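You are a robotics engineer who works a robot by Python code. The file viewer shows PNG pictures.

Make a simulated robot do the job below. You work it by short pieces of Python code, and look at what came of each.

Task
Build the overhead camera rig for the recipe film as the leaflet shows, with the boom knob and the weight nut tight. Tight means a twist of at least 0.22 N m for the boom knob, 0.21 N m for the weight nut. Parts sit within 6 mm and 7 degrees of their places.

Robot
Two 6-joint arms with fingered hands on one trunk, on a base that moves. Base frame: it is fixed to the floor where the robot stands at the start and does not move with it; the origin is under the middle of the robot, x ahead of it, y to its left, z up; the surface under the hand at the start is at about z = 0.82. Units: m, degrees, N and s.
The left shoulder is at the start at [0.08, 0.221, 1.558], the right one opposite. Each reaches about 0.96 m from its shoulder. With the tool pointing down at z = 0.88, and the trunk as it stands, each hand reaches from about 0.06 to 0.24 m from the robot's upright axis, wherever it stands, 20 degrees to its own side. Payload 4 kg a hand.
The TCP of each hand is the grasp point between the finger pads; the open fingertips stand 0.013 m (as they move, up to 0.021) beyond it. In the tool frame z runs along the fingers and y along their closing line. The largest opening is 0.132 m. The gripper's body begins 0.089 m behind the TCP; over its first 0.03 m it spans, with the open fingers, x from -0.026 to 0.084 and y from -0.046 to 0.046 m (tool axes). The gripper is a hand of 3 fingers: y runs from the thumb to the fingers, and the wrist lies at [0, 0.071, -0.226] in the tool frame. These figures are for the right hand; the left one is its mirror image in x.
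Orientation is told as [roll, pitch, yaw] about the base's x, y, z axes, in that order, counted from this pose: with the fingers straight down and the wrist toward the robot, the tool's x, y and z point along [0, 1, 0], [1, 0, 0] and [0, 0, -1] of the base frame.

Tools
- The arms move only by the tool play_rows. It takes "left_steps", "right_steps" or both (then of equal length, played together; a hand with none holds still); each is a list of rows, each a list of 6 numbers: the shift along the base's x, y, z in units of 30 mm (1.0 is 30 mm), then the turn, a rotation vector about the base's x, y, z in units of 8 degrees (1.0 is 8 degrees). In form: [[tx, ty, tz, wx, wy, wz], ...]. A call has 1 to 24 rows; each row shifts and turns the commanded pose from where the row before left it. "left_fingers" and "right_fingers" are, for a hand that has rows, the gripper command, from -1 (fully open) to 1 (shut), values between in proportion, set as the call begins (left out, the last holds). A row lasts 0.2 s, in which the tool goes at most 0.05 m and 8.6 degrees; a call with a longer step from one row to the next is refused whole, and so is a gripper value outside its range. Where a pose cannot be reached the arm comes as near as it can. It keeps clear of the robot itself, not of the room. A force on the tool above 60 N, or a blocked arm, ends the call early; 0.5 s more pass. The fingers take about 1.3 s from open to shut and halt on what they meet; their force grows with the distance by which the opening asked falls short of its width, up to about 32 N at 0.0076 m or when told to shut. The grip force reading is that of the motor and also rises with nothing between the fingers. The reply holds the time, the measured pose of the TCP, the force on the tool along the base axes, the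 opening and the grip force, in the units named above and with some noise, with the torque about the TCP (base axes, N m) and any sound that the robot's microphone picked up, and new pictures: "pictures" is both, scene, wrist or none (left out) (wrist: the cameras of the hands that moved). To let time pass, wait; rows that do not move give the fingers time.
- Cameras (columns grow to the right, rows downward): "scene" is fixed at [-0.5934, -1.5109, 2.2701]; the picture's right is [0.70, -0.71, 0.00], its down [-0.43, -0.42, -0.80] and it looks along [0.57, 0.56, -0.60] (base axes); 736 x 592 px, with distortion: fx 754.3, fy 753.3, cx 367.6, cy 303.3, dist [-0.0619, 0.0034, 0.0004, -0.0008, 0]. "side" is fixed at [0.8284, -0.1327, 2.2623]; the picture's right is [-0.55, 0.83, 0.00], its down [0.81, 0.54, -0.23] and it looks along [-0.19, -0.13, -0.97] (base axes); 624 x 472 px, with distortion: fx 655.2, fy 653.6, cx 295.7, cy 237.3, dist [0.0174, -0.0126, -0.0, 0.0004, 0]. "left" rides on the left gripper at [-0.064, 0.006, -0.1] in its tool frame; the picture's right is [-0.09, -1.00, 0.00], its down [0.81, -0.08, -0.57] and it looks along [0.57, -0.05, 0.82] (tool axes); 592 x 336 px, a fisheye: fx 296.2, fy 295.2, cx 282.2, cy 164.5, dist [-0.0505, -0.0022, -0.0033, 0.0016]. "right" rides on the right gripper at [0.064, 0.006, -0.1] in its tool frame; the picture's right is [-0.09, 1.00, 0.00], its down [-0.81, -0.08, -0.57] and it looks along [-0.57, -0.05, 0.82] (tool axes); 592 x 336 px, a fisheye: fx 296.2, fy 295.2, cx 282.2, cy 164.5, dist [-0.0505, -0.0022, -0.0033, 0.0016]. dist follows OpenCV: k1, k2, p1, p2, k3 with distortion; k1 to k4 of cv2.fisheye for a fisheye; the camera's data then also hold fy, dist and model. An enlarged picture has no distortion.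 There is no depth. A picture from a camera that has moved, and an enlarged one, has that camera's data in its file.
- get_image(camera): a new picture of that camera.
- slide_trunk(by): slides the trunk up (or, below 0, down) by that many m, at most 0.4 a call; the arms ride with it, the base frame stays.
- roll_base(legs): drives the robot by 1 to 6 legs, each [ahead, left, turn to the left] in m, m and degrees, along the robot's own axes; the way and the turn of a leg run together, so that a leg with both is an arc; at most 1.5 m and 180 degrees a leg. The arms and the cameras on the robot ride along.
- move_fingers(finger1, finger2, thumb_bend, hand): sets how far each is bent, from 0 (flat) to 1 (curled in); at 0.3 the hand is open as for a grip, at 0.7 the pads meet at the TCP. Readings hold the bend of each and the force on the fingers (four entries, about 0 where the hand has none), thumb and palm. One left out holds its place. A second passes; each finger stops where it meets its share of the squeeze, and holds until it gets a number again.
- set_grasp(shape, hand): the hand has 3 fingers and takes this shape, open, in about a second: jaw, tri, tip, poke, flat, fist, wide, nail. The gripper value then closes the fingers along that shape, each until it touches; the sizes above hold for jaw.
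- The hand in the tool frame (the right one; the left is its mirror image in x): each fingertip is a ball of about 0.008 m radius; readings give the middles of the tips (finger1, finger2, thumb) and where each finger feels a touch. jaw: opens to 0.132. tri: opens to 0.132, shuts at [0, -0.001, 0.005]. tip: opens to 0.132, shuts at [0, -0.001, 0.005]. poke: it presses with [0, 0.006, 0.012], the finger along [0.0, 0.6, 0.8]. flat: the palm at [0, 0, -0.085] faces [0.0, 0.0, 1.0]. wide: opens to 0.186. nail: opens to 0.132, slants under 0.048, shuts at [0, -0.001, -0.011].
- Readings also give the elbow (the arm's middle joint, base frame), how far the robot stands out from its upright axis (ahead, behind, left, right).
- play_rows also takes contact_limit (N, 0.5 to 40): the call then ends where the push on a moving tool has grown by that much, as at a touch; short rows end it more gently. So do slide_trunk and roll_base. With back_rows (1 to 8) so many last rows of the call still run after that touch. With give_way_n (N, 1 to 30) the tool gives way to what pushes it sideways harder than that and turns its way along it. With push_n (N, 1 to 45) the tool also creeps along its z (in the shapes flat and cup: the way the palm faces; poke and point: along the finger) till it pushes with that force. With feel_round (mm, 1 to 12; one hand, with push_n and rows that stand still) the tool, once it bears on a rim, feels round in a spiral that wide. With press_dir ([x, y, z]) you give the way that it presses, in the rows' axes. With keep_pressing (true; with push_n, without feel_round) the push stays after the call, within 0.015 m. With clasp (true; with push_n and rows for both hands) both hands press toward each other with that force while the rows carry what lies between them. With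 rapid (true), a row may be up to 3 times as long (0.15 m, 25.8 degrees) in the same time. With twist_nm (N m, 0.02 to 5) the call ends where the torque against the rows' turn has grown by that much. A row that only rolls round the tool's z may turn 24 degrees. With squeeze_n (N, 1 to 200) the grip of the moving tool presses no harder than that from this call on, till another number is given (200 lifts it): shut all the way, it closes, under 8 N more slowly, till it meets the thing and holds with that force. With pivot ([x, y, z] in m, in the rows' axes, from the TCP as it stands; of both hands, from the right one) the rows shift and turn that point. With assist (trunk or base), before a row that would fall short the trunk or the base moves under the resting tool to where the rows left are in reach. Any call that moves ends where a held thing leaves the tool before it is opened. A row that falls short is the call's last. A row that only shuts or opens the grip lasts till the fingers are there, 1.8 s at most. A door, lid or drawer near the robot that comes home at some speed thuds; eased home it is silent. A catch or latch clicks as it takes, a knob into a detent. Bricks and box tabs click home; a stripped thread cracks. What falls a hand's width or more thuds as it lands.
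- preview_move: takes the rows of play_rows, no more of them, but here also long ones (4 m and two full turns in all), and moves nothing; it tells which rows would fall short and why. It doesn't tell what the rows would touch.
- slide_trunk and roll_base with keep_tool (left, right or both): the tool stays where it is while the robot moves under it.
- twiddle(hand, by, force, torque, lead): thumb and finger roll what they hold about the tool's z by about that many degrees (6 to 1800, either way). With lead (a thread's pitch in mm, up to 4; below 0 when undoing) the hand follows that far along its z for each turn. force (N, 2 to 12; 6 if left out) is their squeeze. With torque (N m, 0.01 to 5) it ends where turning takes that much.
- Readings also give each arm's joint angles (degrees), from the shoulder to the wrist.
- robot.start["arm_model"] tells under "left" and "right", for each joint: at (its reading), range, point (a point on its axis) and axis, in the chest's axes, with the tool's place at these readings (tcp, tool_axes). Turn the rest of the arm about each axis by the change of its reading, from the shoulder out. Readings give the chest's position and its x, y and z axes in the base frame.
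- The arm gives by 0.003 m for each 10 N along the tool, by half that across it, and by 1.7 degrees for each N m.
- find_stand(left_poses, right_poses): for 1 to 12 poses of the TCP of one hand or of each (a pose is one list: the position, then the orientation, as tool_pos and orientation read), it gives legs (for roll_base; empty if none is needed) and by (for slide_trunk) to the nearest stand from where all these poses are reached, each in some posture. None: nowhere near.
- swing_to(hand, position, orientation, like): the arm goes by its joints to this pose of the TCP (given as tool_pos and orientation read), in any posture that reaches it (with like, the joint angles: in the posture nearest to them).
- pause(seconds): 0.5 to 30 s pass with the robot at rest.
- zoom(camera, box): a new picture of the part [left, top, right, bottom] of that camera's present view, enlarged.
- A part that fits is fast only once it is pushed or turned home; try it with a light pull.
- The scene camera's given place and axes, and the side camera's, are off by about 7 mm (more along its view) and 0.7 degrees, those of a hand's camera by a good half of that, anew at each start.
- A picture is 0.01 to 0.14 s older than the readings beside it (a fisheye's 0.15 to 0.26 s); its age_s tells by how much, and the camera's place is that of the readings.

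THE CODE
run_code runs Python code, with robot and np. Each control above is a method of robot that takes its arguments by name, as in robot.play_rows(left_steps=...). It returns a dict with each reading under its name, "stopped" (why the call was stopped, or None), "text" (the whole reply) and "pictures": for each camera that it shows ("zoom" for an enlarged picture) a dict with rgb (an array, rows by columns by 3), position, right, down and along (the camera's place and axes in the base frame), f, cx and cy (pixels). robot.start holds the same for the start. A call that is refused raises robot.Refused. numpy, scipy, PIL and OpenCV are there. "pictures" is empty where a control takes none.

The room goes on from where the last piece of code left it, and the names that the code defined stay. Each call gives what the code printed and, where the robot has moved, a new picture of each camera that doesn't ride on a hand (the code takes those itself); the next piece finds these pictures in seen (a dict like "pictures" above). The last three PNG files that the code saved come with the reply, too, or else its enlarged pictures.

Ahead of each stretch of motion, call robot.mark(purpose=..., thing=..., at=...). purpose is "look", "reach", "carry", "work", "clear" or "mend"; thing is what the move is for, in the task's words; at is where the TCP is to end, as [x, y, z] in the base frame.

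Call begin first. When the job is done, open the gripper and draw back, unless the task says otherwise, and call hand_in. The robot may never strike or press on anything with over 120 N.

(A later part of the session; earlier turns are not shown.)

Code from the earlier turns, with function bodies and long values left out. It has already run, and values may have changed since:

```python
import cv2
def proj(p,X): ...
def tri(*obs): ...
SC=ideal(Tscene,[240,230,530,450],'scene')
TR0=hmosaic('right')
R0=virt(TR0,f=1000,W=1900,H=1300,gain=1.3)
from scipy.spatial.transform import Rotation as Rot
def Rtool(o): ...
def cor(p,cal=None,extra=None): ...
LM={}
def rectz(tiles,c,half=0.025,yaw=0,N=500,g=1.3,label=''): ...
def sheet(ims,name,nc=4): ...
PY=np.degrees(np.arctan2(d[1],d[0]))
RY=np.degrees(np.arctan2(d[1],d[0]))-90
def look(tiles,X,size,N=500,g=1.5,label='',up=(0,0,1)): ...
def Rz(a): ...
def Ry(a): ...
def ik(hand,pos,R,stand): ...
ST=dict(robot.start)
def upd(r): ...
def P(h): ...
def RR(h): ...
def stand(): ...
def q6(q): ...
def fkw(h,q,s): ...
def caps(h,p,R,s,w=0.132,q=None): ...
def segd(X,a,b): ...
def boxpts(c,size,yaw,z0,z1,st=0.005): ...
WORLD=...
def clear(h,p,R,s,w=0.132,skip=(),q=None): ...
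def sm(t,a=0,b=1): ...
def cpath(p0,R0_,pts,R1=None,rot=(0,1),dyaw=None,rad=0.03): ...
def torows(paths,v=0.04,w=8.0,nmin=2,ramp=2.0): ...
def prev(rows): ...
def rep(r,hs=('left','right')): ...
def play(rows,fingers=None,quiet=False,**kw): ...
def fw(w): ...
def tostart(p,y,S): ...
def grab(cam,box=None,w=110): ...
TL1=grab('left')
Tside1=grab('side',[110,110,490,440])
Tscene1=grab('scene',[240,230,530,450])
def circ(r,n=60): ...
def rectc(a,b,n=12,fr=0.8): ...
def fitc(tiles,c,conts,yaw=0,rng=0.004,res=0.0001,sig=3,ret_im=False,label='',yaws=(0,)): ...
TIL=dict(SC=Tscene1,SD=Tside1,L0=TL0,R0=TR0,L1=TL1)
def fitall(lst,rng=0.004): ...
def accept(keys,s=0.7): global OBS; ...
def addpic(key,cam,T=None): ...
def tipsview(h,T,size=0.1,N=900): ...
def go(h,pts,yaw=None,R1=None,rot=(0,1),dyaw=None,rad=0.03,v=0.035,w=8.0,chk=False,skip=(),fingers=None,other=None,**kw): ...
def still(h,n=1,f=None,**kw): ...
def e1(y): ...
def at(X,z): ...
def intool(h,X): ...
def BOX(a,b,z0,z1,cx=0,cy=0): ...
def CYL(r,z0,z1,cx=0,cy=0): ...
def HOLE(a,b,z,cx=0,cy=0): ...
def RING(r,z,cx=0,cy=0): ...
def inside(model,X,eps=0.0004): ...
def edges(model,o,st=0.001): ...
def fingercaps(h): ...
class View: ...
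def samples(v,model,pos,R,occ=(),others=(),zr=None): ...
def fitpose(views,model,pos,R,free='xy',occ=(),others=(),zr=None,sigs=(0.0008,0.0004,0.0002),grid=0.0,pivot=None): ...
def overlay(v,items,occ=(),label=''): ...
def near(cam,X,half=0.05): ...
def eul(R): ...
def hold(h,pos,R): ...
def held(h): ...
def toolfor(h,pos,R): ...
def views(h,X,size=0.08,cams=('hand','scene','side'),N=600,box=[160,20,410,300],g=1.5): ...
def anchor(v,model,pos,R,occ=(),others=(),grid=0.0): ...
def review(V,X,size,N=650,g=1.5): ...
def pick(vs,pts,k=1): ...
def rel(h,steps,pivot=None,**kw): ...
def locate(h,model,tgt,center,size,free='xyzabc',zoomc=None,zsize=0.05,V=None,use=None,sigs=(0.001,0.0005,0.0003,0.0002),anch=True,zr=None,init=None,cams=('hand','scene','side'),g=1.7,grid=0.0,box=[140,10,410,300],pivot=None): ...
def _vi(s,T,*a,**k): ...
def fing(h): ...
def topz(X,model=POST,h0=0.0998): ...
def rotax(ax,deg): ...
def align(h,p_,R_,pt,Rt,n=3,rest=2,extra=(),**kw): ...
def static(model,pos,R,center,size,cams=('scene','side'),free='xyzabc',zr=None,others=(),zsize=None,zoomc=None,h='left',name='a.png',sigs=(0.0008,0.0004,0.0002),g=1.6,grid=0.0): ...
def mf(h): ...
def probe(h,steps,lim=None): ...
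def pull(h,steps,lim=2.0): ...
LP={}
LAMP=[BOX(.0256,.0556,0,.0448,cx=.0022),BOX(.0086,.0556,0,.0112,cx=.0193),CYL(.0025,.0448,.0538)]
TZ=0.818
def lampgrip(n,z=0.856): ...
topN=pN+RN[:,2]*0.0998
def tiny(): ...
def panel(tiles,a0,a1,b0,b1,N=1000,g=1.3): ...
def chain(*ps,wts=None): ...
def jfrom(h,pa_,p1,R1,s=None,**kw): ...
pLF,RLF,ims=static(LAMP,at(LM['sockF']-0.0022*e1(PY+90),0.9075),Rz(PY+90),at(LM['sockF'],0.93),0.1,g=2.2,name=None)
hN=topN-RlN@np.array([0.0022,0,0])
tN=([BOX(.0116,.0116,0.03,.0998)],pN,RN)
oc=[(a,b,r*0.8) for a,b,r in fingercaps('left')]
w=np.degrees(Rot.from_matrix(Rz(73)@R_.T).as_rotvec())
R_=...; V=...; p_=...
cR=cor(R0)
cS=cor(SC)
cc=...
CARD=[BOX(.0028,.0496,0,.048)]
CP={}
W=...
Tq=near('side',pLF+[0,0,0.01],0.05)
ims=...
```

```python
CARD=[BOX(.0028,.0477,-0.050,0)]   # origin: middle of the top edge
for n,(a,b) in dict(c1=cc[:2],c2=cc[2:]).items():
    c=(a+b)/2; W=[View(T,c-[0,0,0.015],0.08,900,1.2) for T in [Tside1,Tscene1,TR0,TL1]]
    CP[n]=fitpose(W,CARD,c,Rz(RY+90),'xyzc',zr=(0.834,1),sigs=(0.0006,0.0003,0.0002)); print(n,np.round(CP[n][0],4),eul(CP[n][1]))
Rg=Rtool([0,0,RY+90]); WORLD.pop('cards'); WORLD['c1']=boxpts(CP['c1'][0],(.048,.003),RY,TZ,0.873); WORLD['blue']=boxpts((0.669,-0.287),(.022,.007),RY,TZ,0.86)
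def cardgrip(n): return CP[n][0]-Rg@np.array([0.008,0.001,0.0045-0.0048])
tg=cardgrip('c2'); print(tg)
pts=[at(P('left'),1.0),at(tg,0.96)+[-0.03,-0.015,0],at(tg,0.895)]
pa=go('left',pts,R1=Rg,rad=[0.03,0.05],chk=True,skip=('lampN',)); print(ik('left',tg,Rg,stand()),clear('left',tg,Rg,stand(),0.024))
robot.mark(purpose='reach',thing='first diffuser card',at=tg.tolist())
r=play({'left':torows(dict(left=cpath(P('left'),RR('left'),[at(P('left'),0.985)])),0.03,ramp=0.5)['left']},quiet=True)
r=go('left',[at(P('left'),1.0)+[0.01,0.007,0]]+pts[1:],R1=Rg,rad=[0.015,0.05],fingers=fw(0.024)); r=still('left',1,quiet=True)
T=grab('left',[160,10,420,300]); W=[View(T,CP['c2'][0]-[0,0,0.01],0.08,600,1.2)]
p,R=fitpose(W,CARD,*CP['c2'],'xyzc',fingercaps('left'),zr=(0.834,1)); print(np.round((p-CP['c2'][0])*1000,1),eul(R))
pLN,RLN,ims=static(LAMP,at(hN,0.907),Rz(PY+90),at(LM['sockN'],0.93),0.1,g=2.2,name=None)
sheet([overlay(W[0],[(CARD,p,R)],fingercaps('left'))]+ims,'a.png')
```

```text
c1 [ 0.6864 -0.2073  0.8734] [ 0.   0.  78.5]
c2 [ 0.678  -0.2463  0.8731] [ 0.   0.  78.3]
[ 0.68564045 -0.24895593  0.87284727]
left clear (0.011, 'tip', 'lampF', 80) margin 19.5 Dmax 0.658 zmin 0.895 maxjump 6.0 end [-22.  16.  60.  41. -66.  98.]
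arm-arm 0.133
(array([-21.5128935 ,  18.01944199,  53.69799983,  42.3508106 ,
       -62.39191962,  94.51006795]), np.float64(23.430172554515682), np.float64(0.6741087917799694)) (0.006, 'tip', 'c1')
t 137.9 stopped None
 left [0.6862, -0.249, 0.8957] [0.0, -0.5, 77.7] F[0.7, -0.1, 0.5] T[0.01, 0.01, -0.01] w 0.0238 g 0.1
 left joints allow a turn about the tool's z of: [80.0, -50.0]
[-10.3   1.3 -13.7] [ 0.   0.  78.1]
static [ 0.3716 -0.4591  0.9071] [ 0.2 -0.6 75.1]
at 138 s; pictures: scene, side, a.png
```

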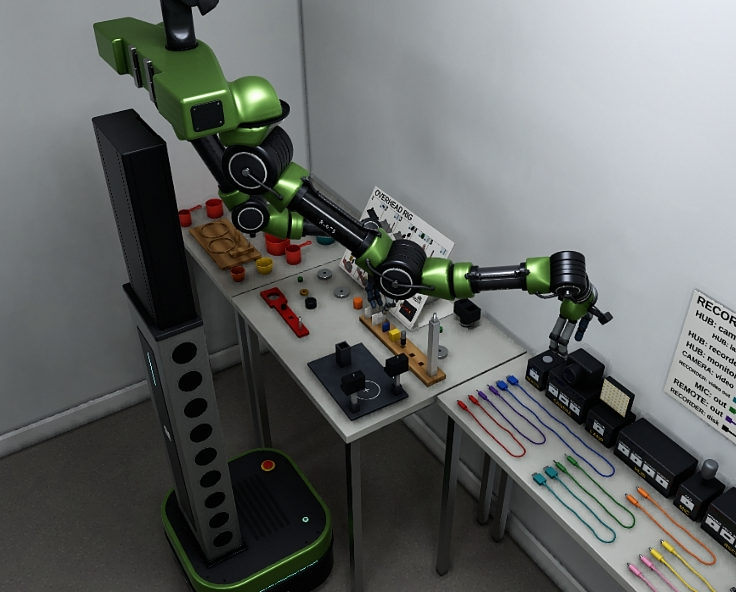

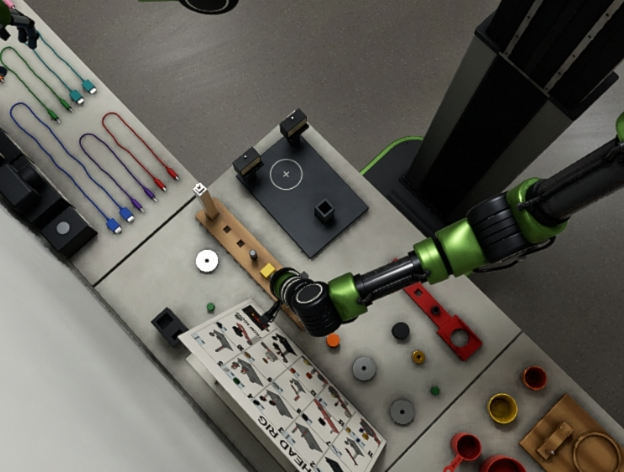

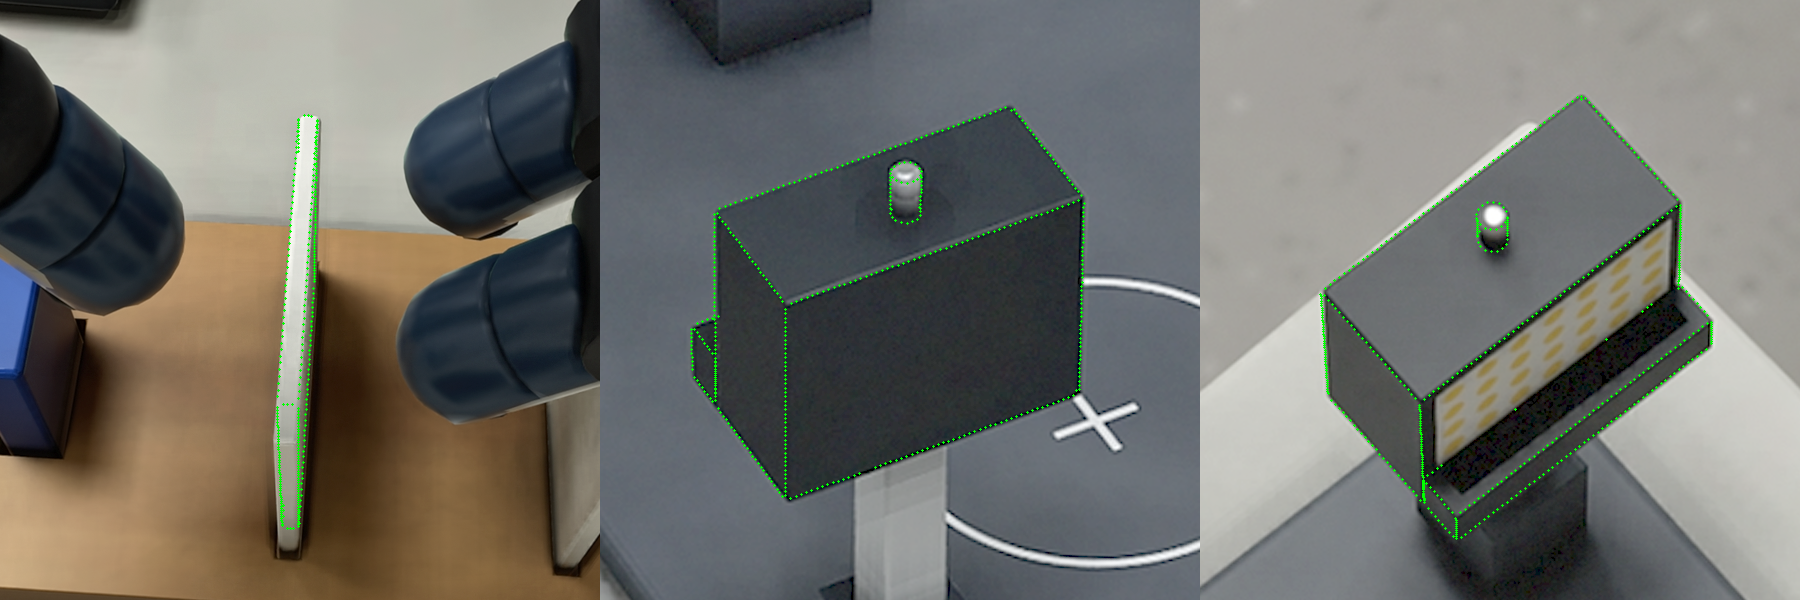

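```python
p,R=fitpose(W,CARD,*CP['c2'],'xy',fingercaps('left'),zr=(0.834,1)); print(np.round((p-CP['c2'][0])*1000,1))
r=go('left',tg-[0,0,0.0005],R1=Rg,v=0.015)
r=still('left',1,1,squeeze_n=10); fing('left')
p_,R_,V=locate('left',CARD,None,CP['c2'][0]-[0,0,0.015],0.09,zsize=0.08,init=CP['c2'],box=[140,10,430,300],g=1.2,zr=(0.834,1),free='xyabc'); print(intool('left',p_))
```

```text
[ 0.8 -0.5  0. ]
t 139.2 stopped None
 left [0.6849, -0.2494, 0.8752] [-0.1, 0.2, 77.8] F[0.3, 0.4, 0.6] T[0.0, -0.01, 0.01] w 0.0242 g 0.0
 left joints allow a turn about the tool's z of: [60.0, -50.0]
t 140.9 stopped None
 left [0.6851, -0.2495, 0.8748] [-0.2, 0.1, 77.9] F[-0.6, 0.1, -0.1] T[0.01, 0.0, 0.02] w 0.0002 g 9.9
 left_mean force: [0.31, 0.19, 0.35] | left_touch: [[-0.0107, 0.0019, 0.0048], [0.012, 0.0015, 0.0047], [0.0007, -0.0003, 0.0028]] | right_mean force: [0.2, -0.38, 0.13] | left joints allow a turn about the tool's z of: [60.0, -50.0]
  tips [[-0.0117, 0.0072, 0.0047], [0.0122, 0.0071, 0.0052], [0.0001, -0.0073, 0.0041]] forces [5.8, 4.4, 0.0, 0.1, 10.0, 0.0] bend [0.7, 0.7, 0.7]
part [ 0.6798 -0.2443  0.8731] [ 2.4  4.1 78.3]
[6.29 3.93 1.62]
at 141 s; pictures: scene, side, a.png
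```

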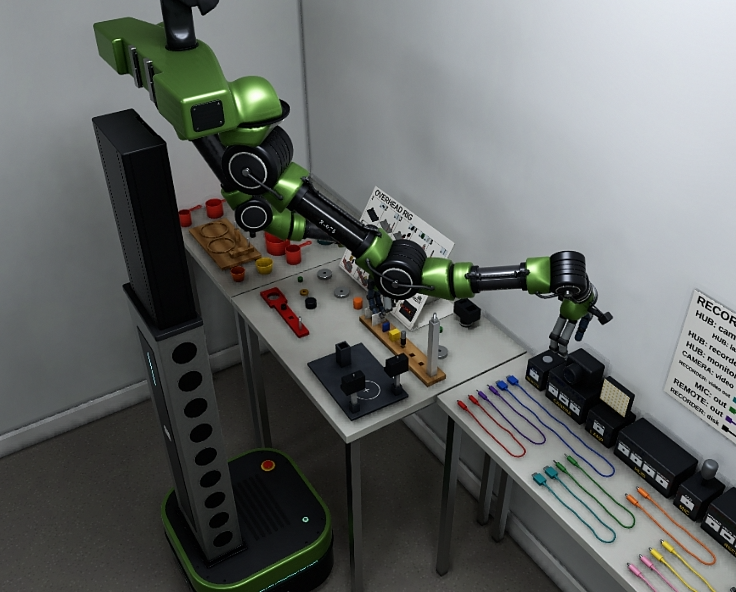

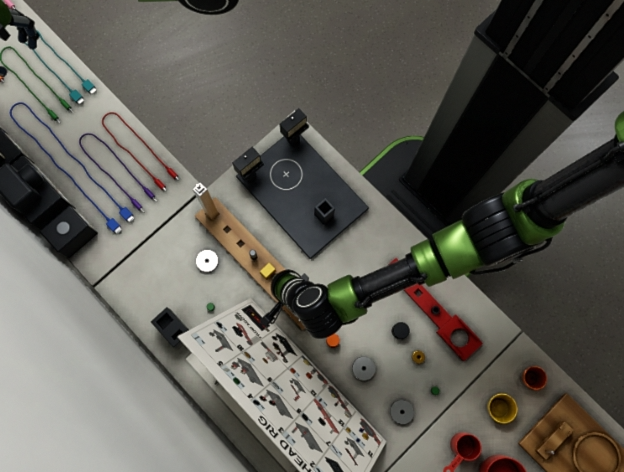

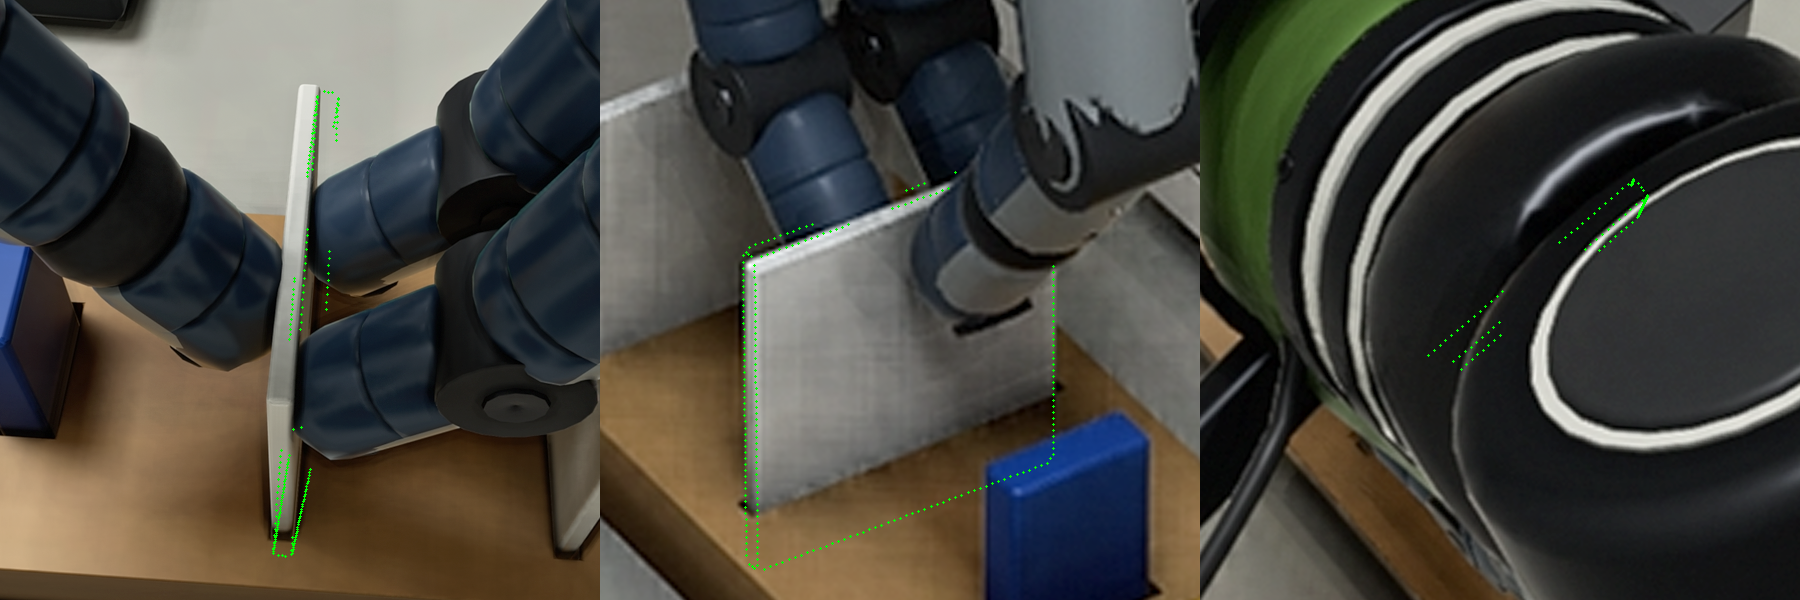

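```python
_fc=fingercaps
def occluders(h=None,k=0.8):
    C=[]
    for hh in('left','right'):
        C+=[(a,b,r*k) for a,b,r in _fc(hh)]
    return C
def bodycaps():
    return [(a,b,r*0.9) for hh in('left','right') for nm,a,b,r in caps(hh,P(hh),RR(hh),stand(),q=q6(ST[hh+'_joint angles'])) if nm not in('finger','tip')]
_samples=samples
def samples(v,model,pos,R,occ=(),others=(),zr=None):
    Pn,Tn=_samples(v,model,pos,R,occ,others,zr); o=v.p['position']
    if len(Pn) and len(occ) and np.linalg.norm(o-pos)>0.9:
        W_=Pn@R.T+pos; D=o-W_; D/=np.linalg.norm(D,axis=1)[:,None]; Ls=(W_[:,None]+D[:,None]*np.arange(0.02,0.9,0.01)[None,:,None]); k=np.ones(len(Pn),bool)
        for a,b,r in BODY(): k&=segd(Ls.reshape(-1,3),a,b).reshape(len(Pn),-1).min(1)>r
        return Pn[k],Tn[k]
    return Pn,Tn
_bc={}
def BODY():
    if _bc.get('t')!=ST['t']: _bc.update(t=ST['t'],c=bodycaps())
    return _bc['c']
hold('left',CP['c2'][0]+0.0008*e1(RY+90),Rz(RY+90))
def slot(p,R,dz): return p+R@np.array([0.019,0,0.0112+0.050+dz])
tp,tR=toolfor('left',slot(pLF,RLF,0.008)+0.005*e1(PY+90),Rz(PY+90)); print(tp)
pts=[at(P('left'),0.93),np.array([0.56,-0.36,0.99]),tp+0.02*e1(PY+90)+[0,0,0.004],tp]
pa=go('left',pts,R1=tR,rad=[0.03,0.05,0.01],chk=True)
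robot.mark(purpose='carry',thing='first diffuser card',at=tp.tolist())
r=play(torows(pa,0.03)); r=still('left',1,quiet=True); fing('left')
lF=(LAMP,pLF,RLF)
p_,R_,V=locate('left',CARD,lF,tp-[0,0,0.035],0.12,zsize=0.1,box=[140,10,430,300],g=1.4,sigs=(0.0015,0.0008,0.0004,0.0002)); print(intool('left',p_))
```

```text
[ 0.51220078 -0.47418204  0.97844533]
left clear (0.002, 'tip', 'lampF', 200) margin 24.5 Dmax 0.672 zmin 0.875 maxjump 5.0 end [-54.  25.  62.  29. -57. 132.]
arm-arm 0.175
t 144.2 stopped None
 left [0.5122, -0.4745, 0.9771] [0.2, 0.3, 75.1] F[-0.2, -0.5, -0.1] T[0.0, 0.0, -0.01] w 0.0002 g 9.7
 left_touch: [[-0.0107, 0.0019, 0.0054], [0.0126, 0.0029, 0.0044], [0.0, -0.0017, 0.0046]] | left joints allow a turn about the tool's z of: [70.0, -30.0]
  tips [[-0.0117, 0.0072, 0.0047], [0.0122, 0.0071, 0.0052], [0.0001, -0.0073, 0.0041]] forces [5.3, 5.0, 0.0, 0.1, 10.3, 0.0] bend [0.7, 0.7, 0.7]
anchor [-1.25 -0.41  0.  ]
part [ 0.5079 -0.4705  0.979 ] [ 1.8  3.2 74.3]
[ 5.06  2.9  -1.75]
at 145 s; pictures: scene, side, a.png
```

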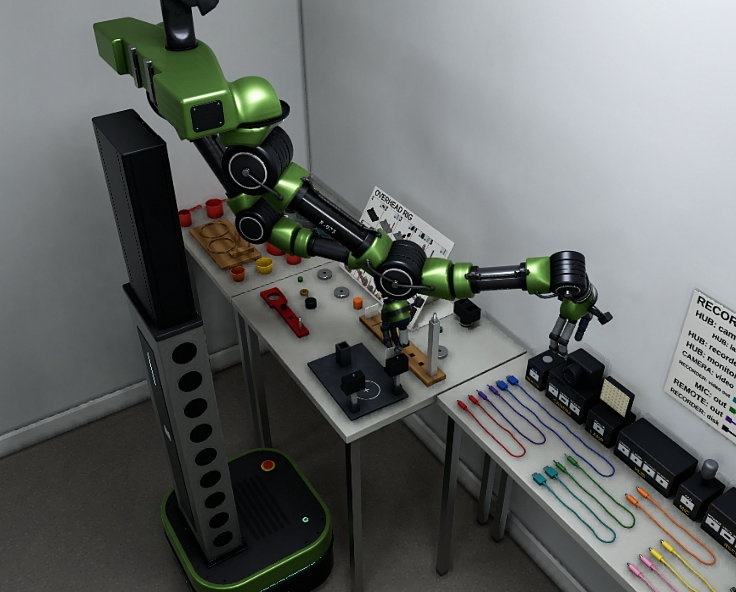

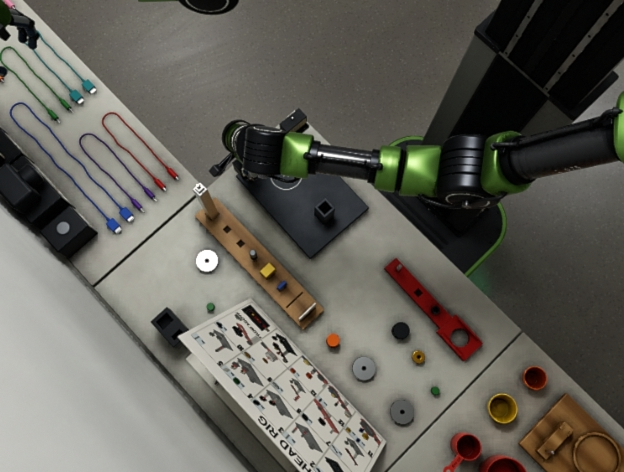

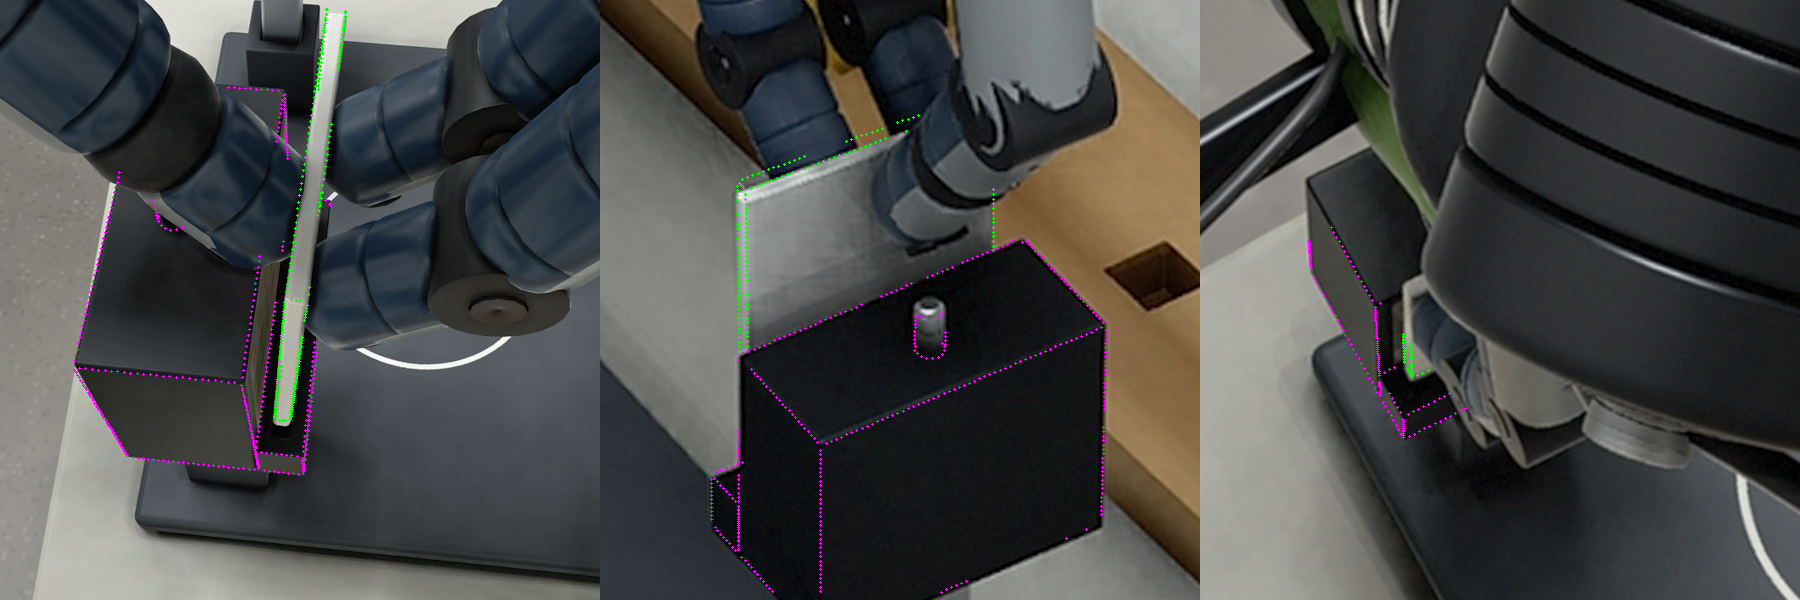

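```python
def multi(V,items,cs,size=0.04,N=450,g=1.5,occ=None,name='a.png'):
    ims=[]
    for c in cs:
        for v in V:
            w=View(v.T,c,size,N,g); w.p['position']=v.p['position']; ims.append(overlay(w,items,occluders() if occ is None else occ))
    sheet(ims,name,len(V) if len(V)>2 else 2*len(V))
def refit(V,model,pos,R,center,size,others=(),free='xyzabc',sigs=(0.0005,0.0003,0.0002),g=1.4,zr=None,use=None):
    W=[]
    for v in V:
        w=View(v.T,center,size,1000,g); w.p['position']=v.p['position']; W.append(w)
    p,R=fitpose([W[i] for i in (use or range(len(W)))],model,pos,R,free,occluders(),others,zr=zr,sigs=sigs); print('refit',np.round(p,4),eul(R)); return p,R
CARD=[BOX(.0028,.0477,-0.050,0)]
p_,R_=refit(V,CARD,p_+[-0.0012,0,-0.0025],Rz(74.3)@Ry(3.2),tp-[0,0,0.03],0.11,[lF])
multi(V,[(CARD,p_,R_),lF],[p_+R_@np.array([0,0.02,-0.004]),p_+R_@np.array([0,-0.022,-0.05])],N=500)
```

```text
refit [ 0.5077 -0.4706  0.9765] [ 1.8  3.2 74.3]
at 145 s; pictures: a.png
```

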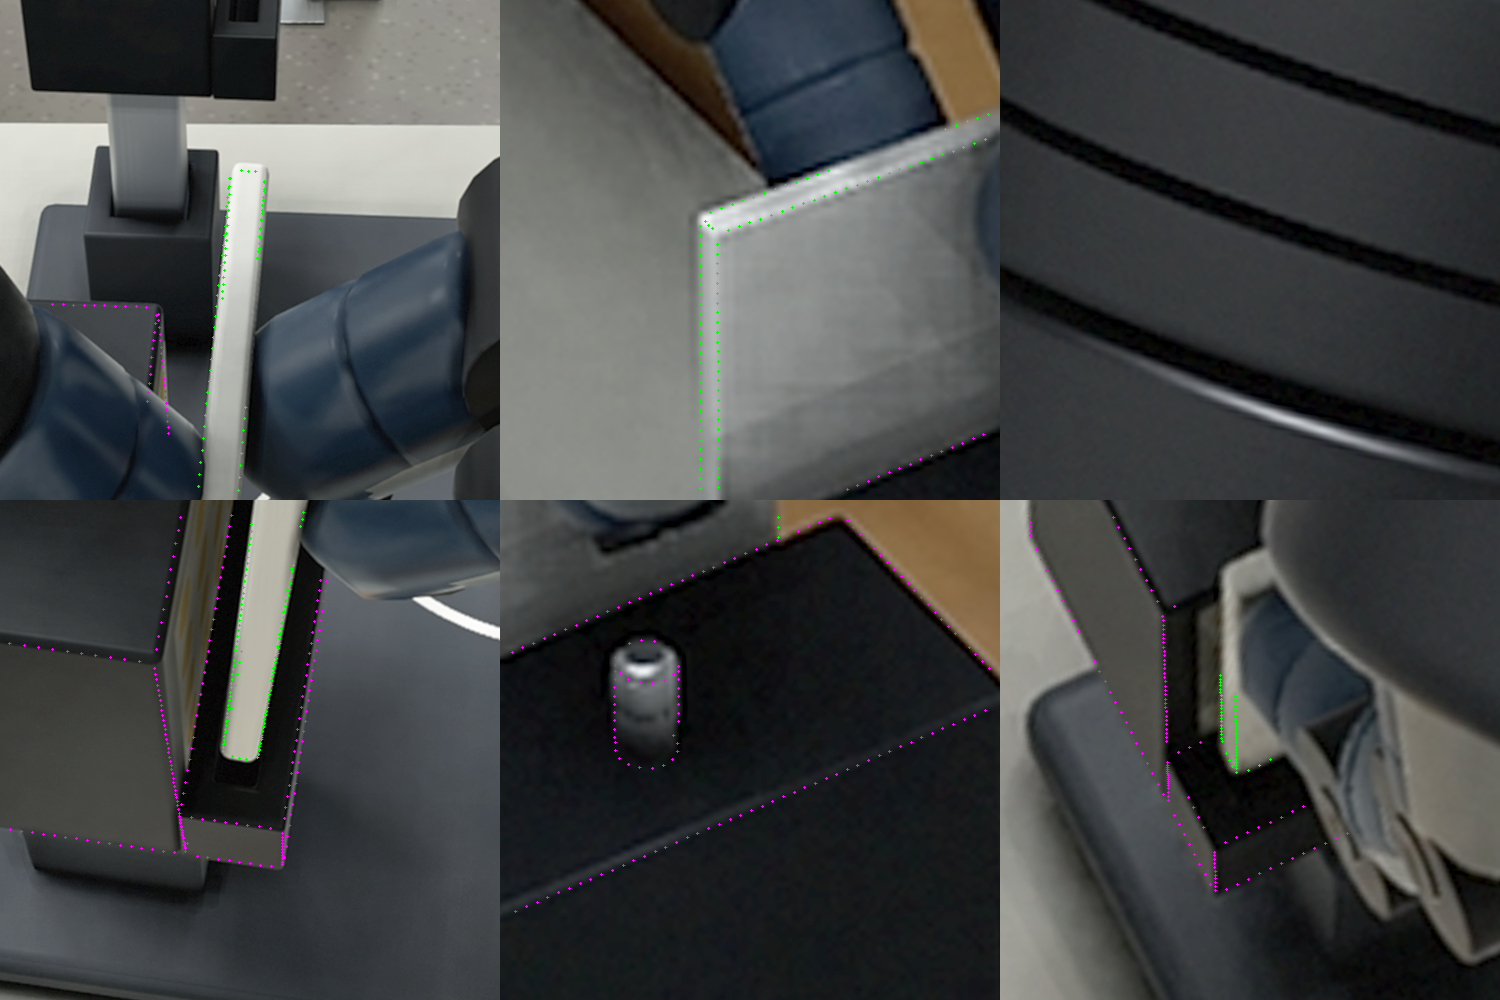

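```python
CARD=[BOX(.0028,.0477,0,0.050)]; p_=p_+R_@np.array([0,0,-0.05]); hold('left',p_,R_)
def slot(p,R,dz): return p+R@np.array([0.0193,0,0.0112+dz])
print(np.round(RLF.T@(p_-slot(pLF,RLF,0))*1000,2))
r=align('left',p_,R_,slot(pLF,RLF,0.0025),RLF,n=3)
p_,R_,V=locate('left',CARD,lF,P('left')-[0,0,0.03],0.12,zsize=0.1,box=[140,10,430,300],g=1.4,sigs=(0.0008,0.0004,0.0002)); print(np.round(RLF.T@(p_-slot(pLF,RLF,0))*1000,2))
multi(V,[(CARD,p_,R_),lF],[p_+R_@np.array([0,0.02,0.046]),p_+R_@np.array([0,-0.022,0])],N=400)
```

```text
[ 0.83 -0.65  7.79]
t 145.6 stopped None
 left [0.5081, -0.4785, 0.9732] [-1.8, -4.1, 76.2] F[-0.6, -0.3, 0.1] T[0.02, -0.01, -0.02] w 0.0002 g 10.2
 left_mean force: [-0.16, 0.16, -0.54] | left_touch: [[-0.0115, 0.0018, 0.0055], [0.0129, 0.0027, 0.005], [-0.0002, -0.0011, 0.0041]] | right_mean force: [0.23, -0.16, -0.15] | left joints allow a turn about the tool's z of: [60.0, -20.0]
anchor [ 1.26 -0.7   0.  ]
part [ 0.504  -0.4738  0.9243] [-0.2 -1.5 75. ]
[-0.43  0.51  5.48]
at 146 s; pictures: scene, side, a.png
```

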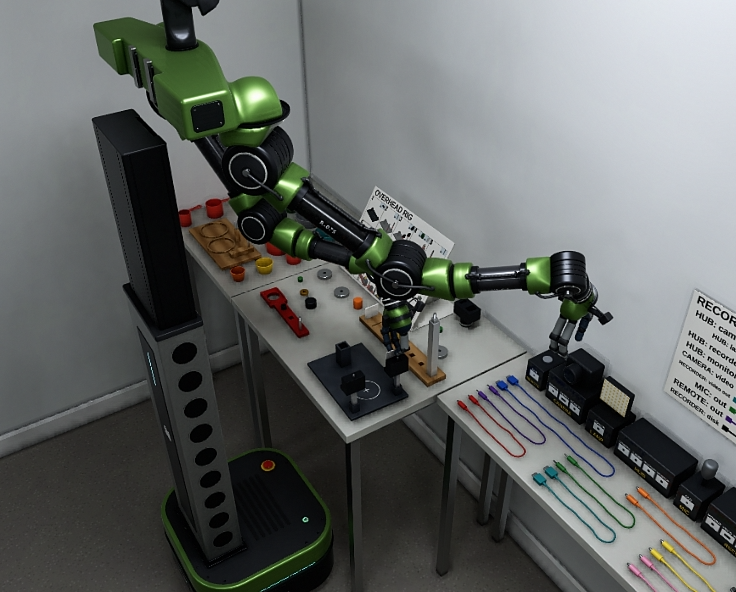

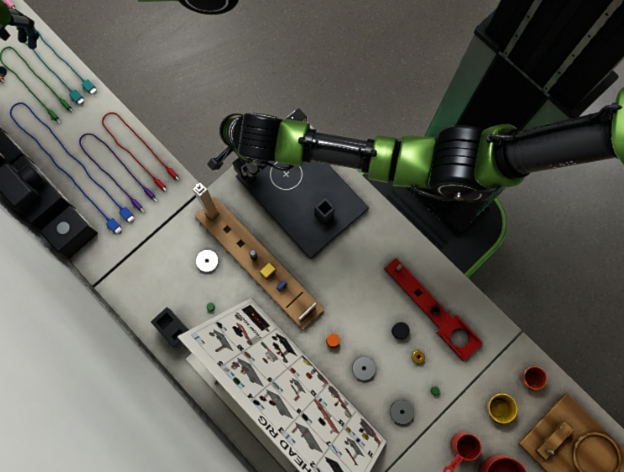

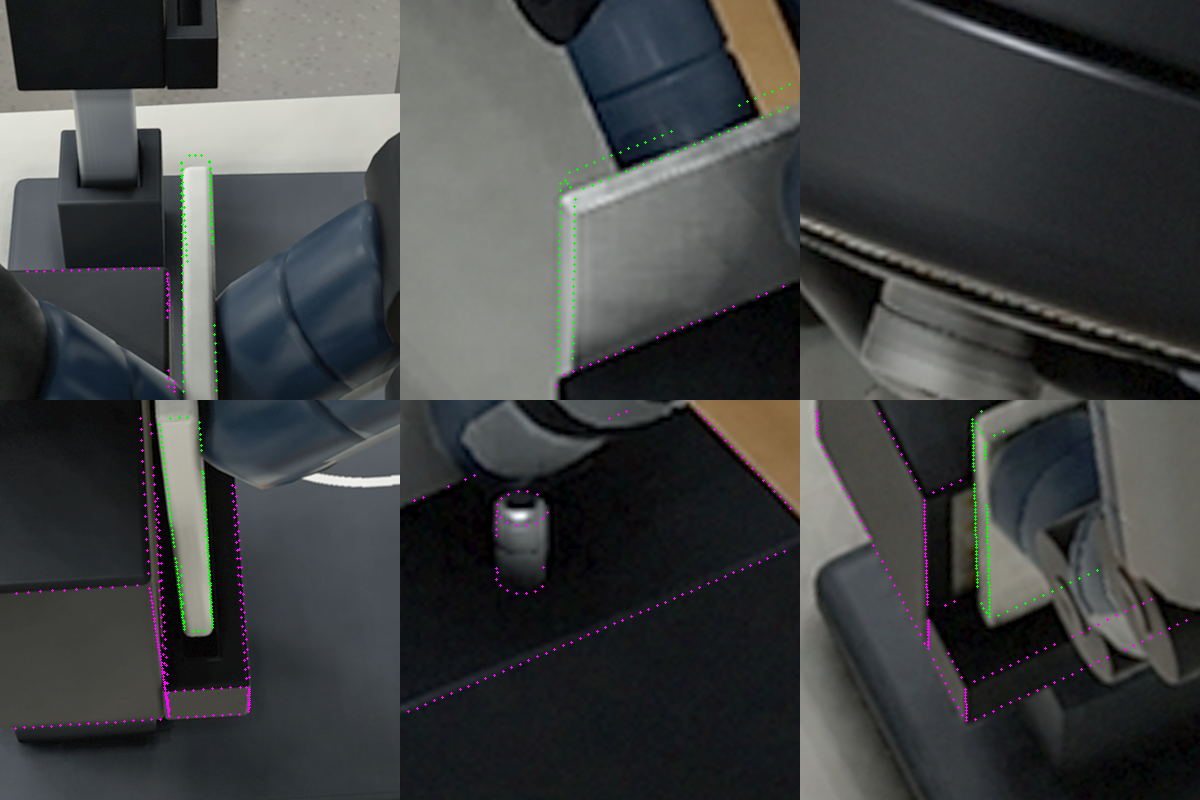

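```python
p_,R_=refit(V,CARD,p_+[0,0,-0.0028],R_,P('left')-[0,0,0.03],0.11,[lF],sigs=(0.0003,0.0002)); e=RLF.T@(p_-slot(pLF,RLF,0))*1000; print(np.round(e,2)); hold('left',p_,R_)
d=RLF@np.array([0.2,-0.55,0]); z0=P('left')[2]
robot.mark(purpose='work',thing='first diffuser card',at=(P('left')-[0,0,0.011]).tolist())
r=rel('left',[((d[0],d[1],-1),None,1),((0,0,-13),None,9)],contact_limit=1.8); print('sank',z0-P('left')[2]); fing('left')
V=views('left',P('left')-[0,0,0.03],0.1,box=[140,10,430,300]); anchor(V[0],*lF,occluders())
p_,R_=held('left'); print(np.round(RLF.T@(p_-slot(pLF,RLF,0))*1000,2))
multi(V,[(CARD,p_,R_),lF],[p_+R_@np.array([0,0.0,0.046]),p_+R_@np.array([0,-0.022,0.004])],N=400,size=0.05,g=2)
```

```text
refit [ 0.5041 -0.4736  0.9215] [-0.4 -1.8 74.9]
[-0.32  0.45  2.73]
t 147.0 stopped stopped in row 5 (left hand): the force on the tool changed by as much as was asked; the commanded pose now lies on the row's line, as far along as the tool got
 left [0.5105, -0.4775, 0.9712] [-1.7, -4.1, 76.1] F[0.1, 0.8, 1.3] T[-0.01, 0.0, -0.01] w 0.0002 g 10.6
 left_touch: [[-0.0113, 0.002, 0.0059], [0.0121, 0.003, 0.0045], [0.0006, -0.0004, 0.005]] | left joints allow a turn about the tool's z of: [60.0, -20.0] | stopped in row 5 (left hand): the force on the tool changed by as much as was asked; the commanded pose now lies on the row's line, as far along as the tool got
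sank 0.0020000000000000018
  tips [[-0.0119, 0.0083, 0.006], [0.0113, 0.0089, 0.0054], [0.0001, -0.0073, 0.0041]] forces [5.6, 4.8, 0.1, 0.0, 11.5, 0.0] bend [0.7, 0.7, 0.7]
anchor [ 0.  -0.9  0. ]
[ 1.23 -1.53  0.71]
at 147 s; pictures: scene, side, a.png
```

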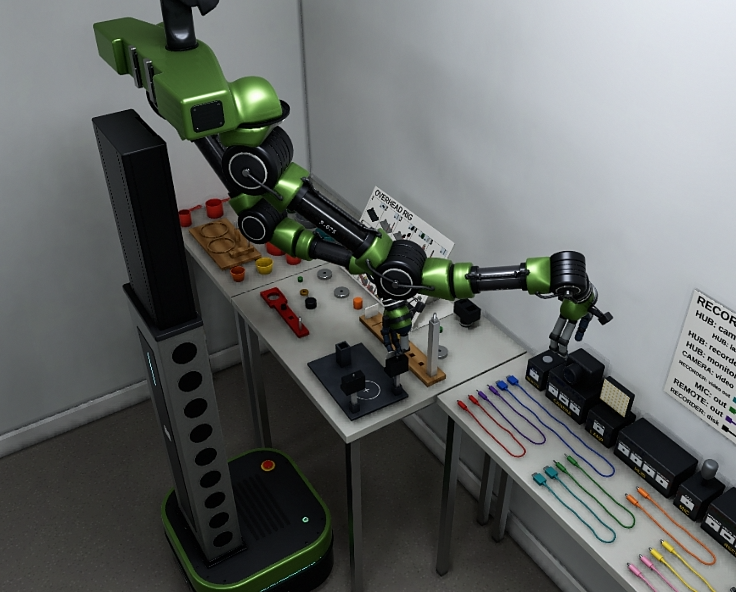

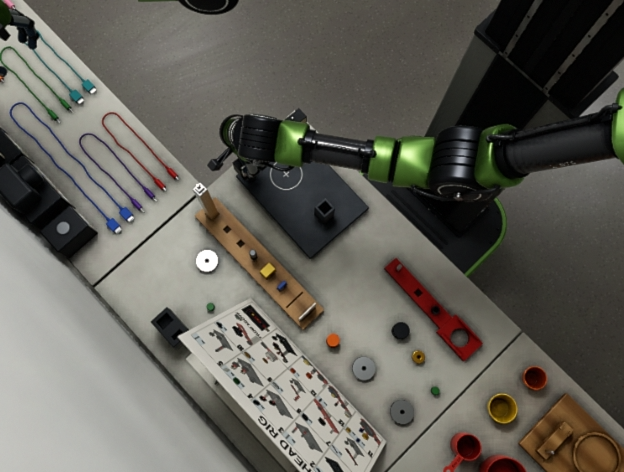

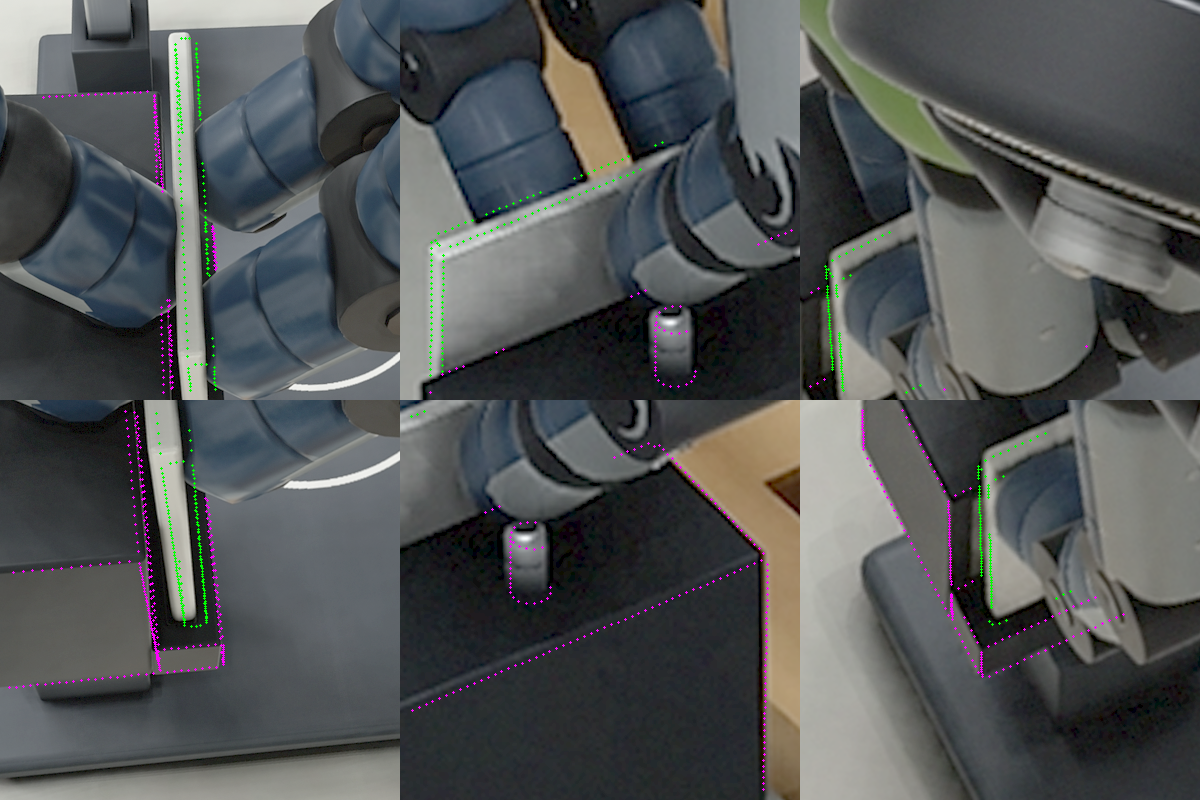

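```python
T=V[0].T; c=slot(pLF,RLF,0)
sheet([rectz(T,c,0.032,PY,N=700,g=2.6),look(T,c+RLF@np.array([0,-0.023,0]),0.018,700,2.6)['rgb'],look(V[2].T,c+RLF@np.array([0,-0.021,0.003]),0.025,700,2.6)['rgb']],'a.png')
r=still('left',3); print(mf('left'))
```

```text
t 147.7 stopped None
 left [0.5096, -0.4774, 0.9709] [-1.7, -4.1, 76.1] F[0.4, -0.3, 0.3] T[0.01, -0.02, 0.0] w 0.0002 g 9.6
 left_mean force: [-0.07, 0.15, 0.42] | left_touch: [[-0.0113, 0.0021, 0.0048], [0.0118, 0.0035, 0.0042], [-0.0007, -0.0004, 0.0044]] | right_mean force: [-0.01, 0.19, -0.11] | left joints allow a turn about the tool's z of: [60.0, -20.0]
[-0.07  0.15  0.42]
at 148 s; pictures: scene, side
```

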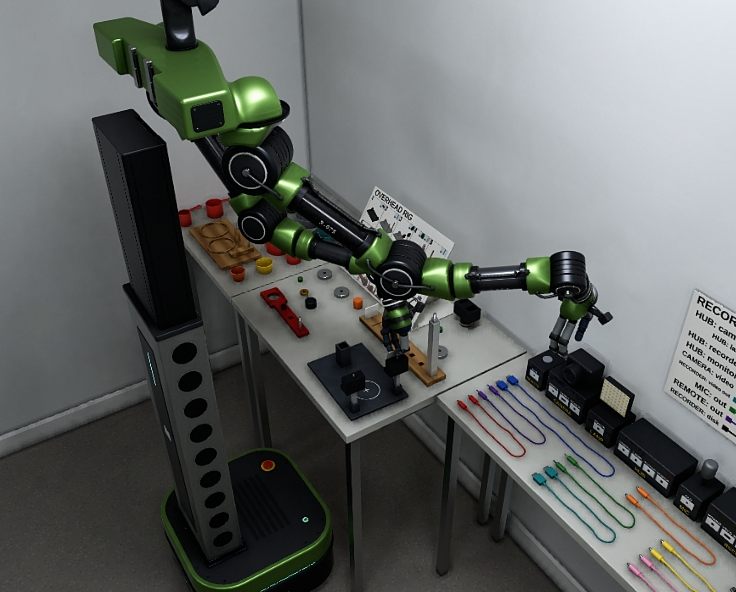

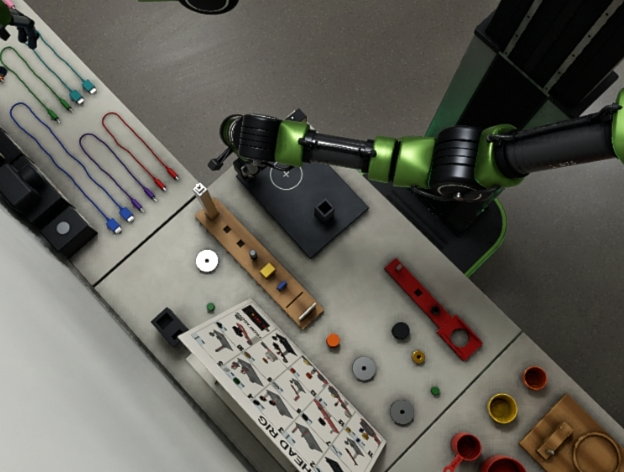

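View /workdir/runs/start0/a.png

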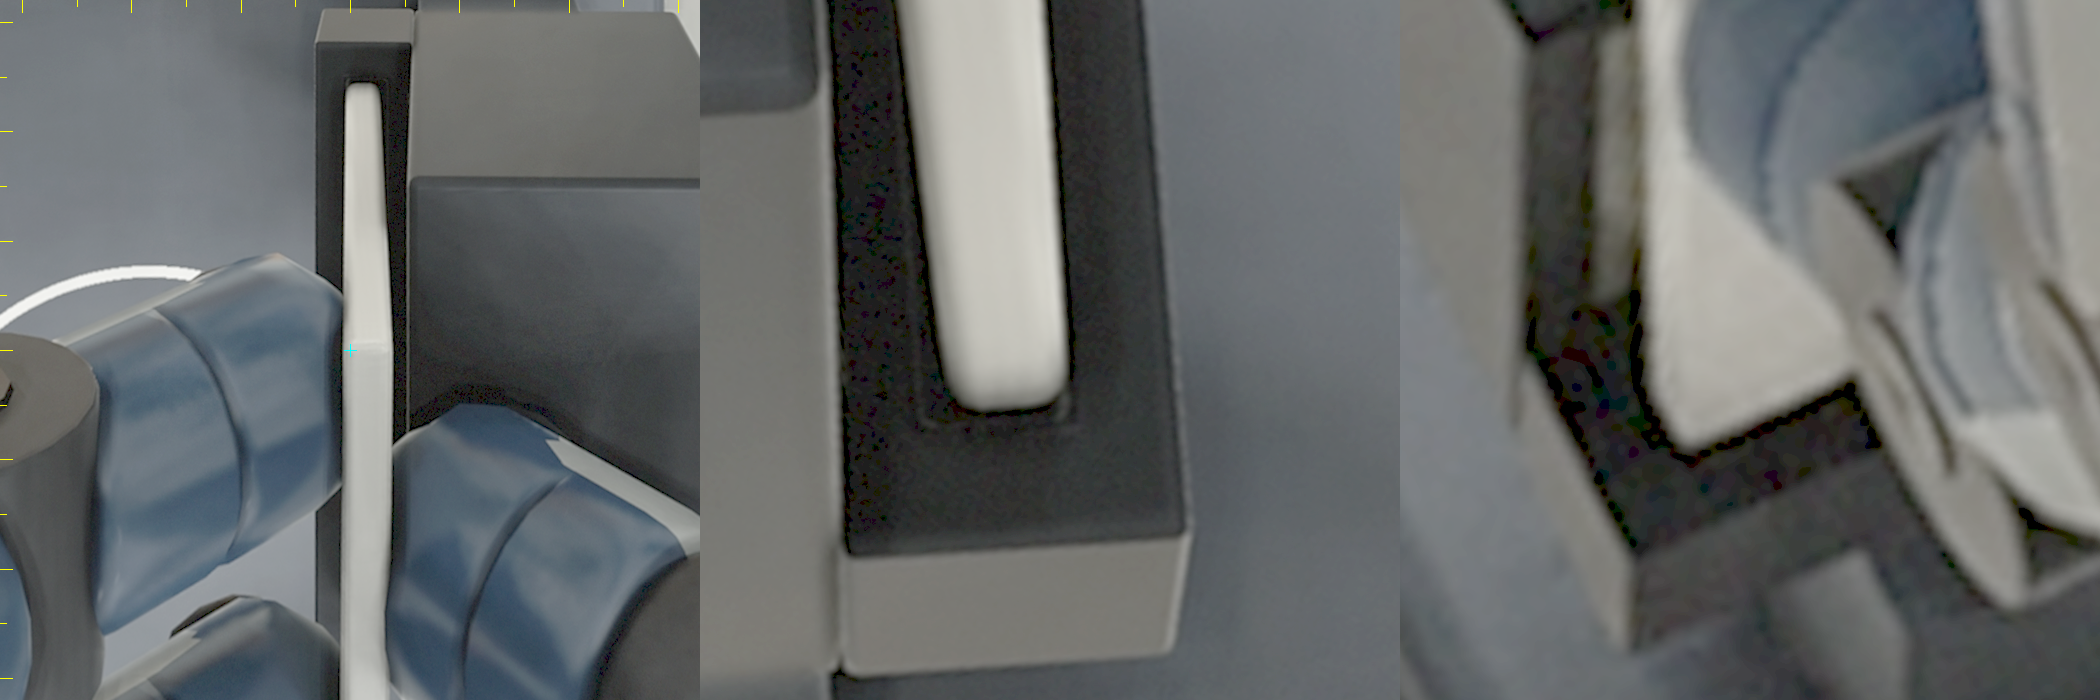

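```python
pin=pLF+RLF@np.array([0,0,0.0538]); print('pin top in tool',intool('left',pin),'lamp top',intool('left',pLF+RLF@np.array([0.012,-0.005,0.0448]))); fing('left')
V=views('left',pin,0.06,box=[140,10,430,300]); TRr=grab('right',[230,200,330,336],w=60)
ims=[]
for T in(V[0].T,V[1].T,TRr):
    v=View(T,pin+0.008*e1(75),0.06,650,2.0); im=overlay(v,[lF])
    for t in ST['left_fingertips']:
        X=P('left')+RR('left')@np.array(t); cv2.circle(im,tuple(np.round(proj(v.p,X)).astype(int).tolist()),int(v.p['f']*0.008/np.linalg.norm(X-v.p['position'])),(255,0,255),1)
    ims.append(im)
sheet(ims,'a.png')
```

```text
pin top in tool [  6.39 -18.04   8.4 ] lamp top [ 1.47 -6.61 18.16]
  tips [[-0.0119, 0.0083, 0.006], [0.0113, 0.0089, 0.0054], [0.0001, -0.0073, 0.0041]] forces [5.5, 4.8, 0.0, 0.1, 11.0, 0.1] bend [0.7, 0.7, 0.7]
at 148 s; pictures: a.png
```

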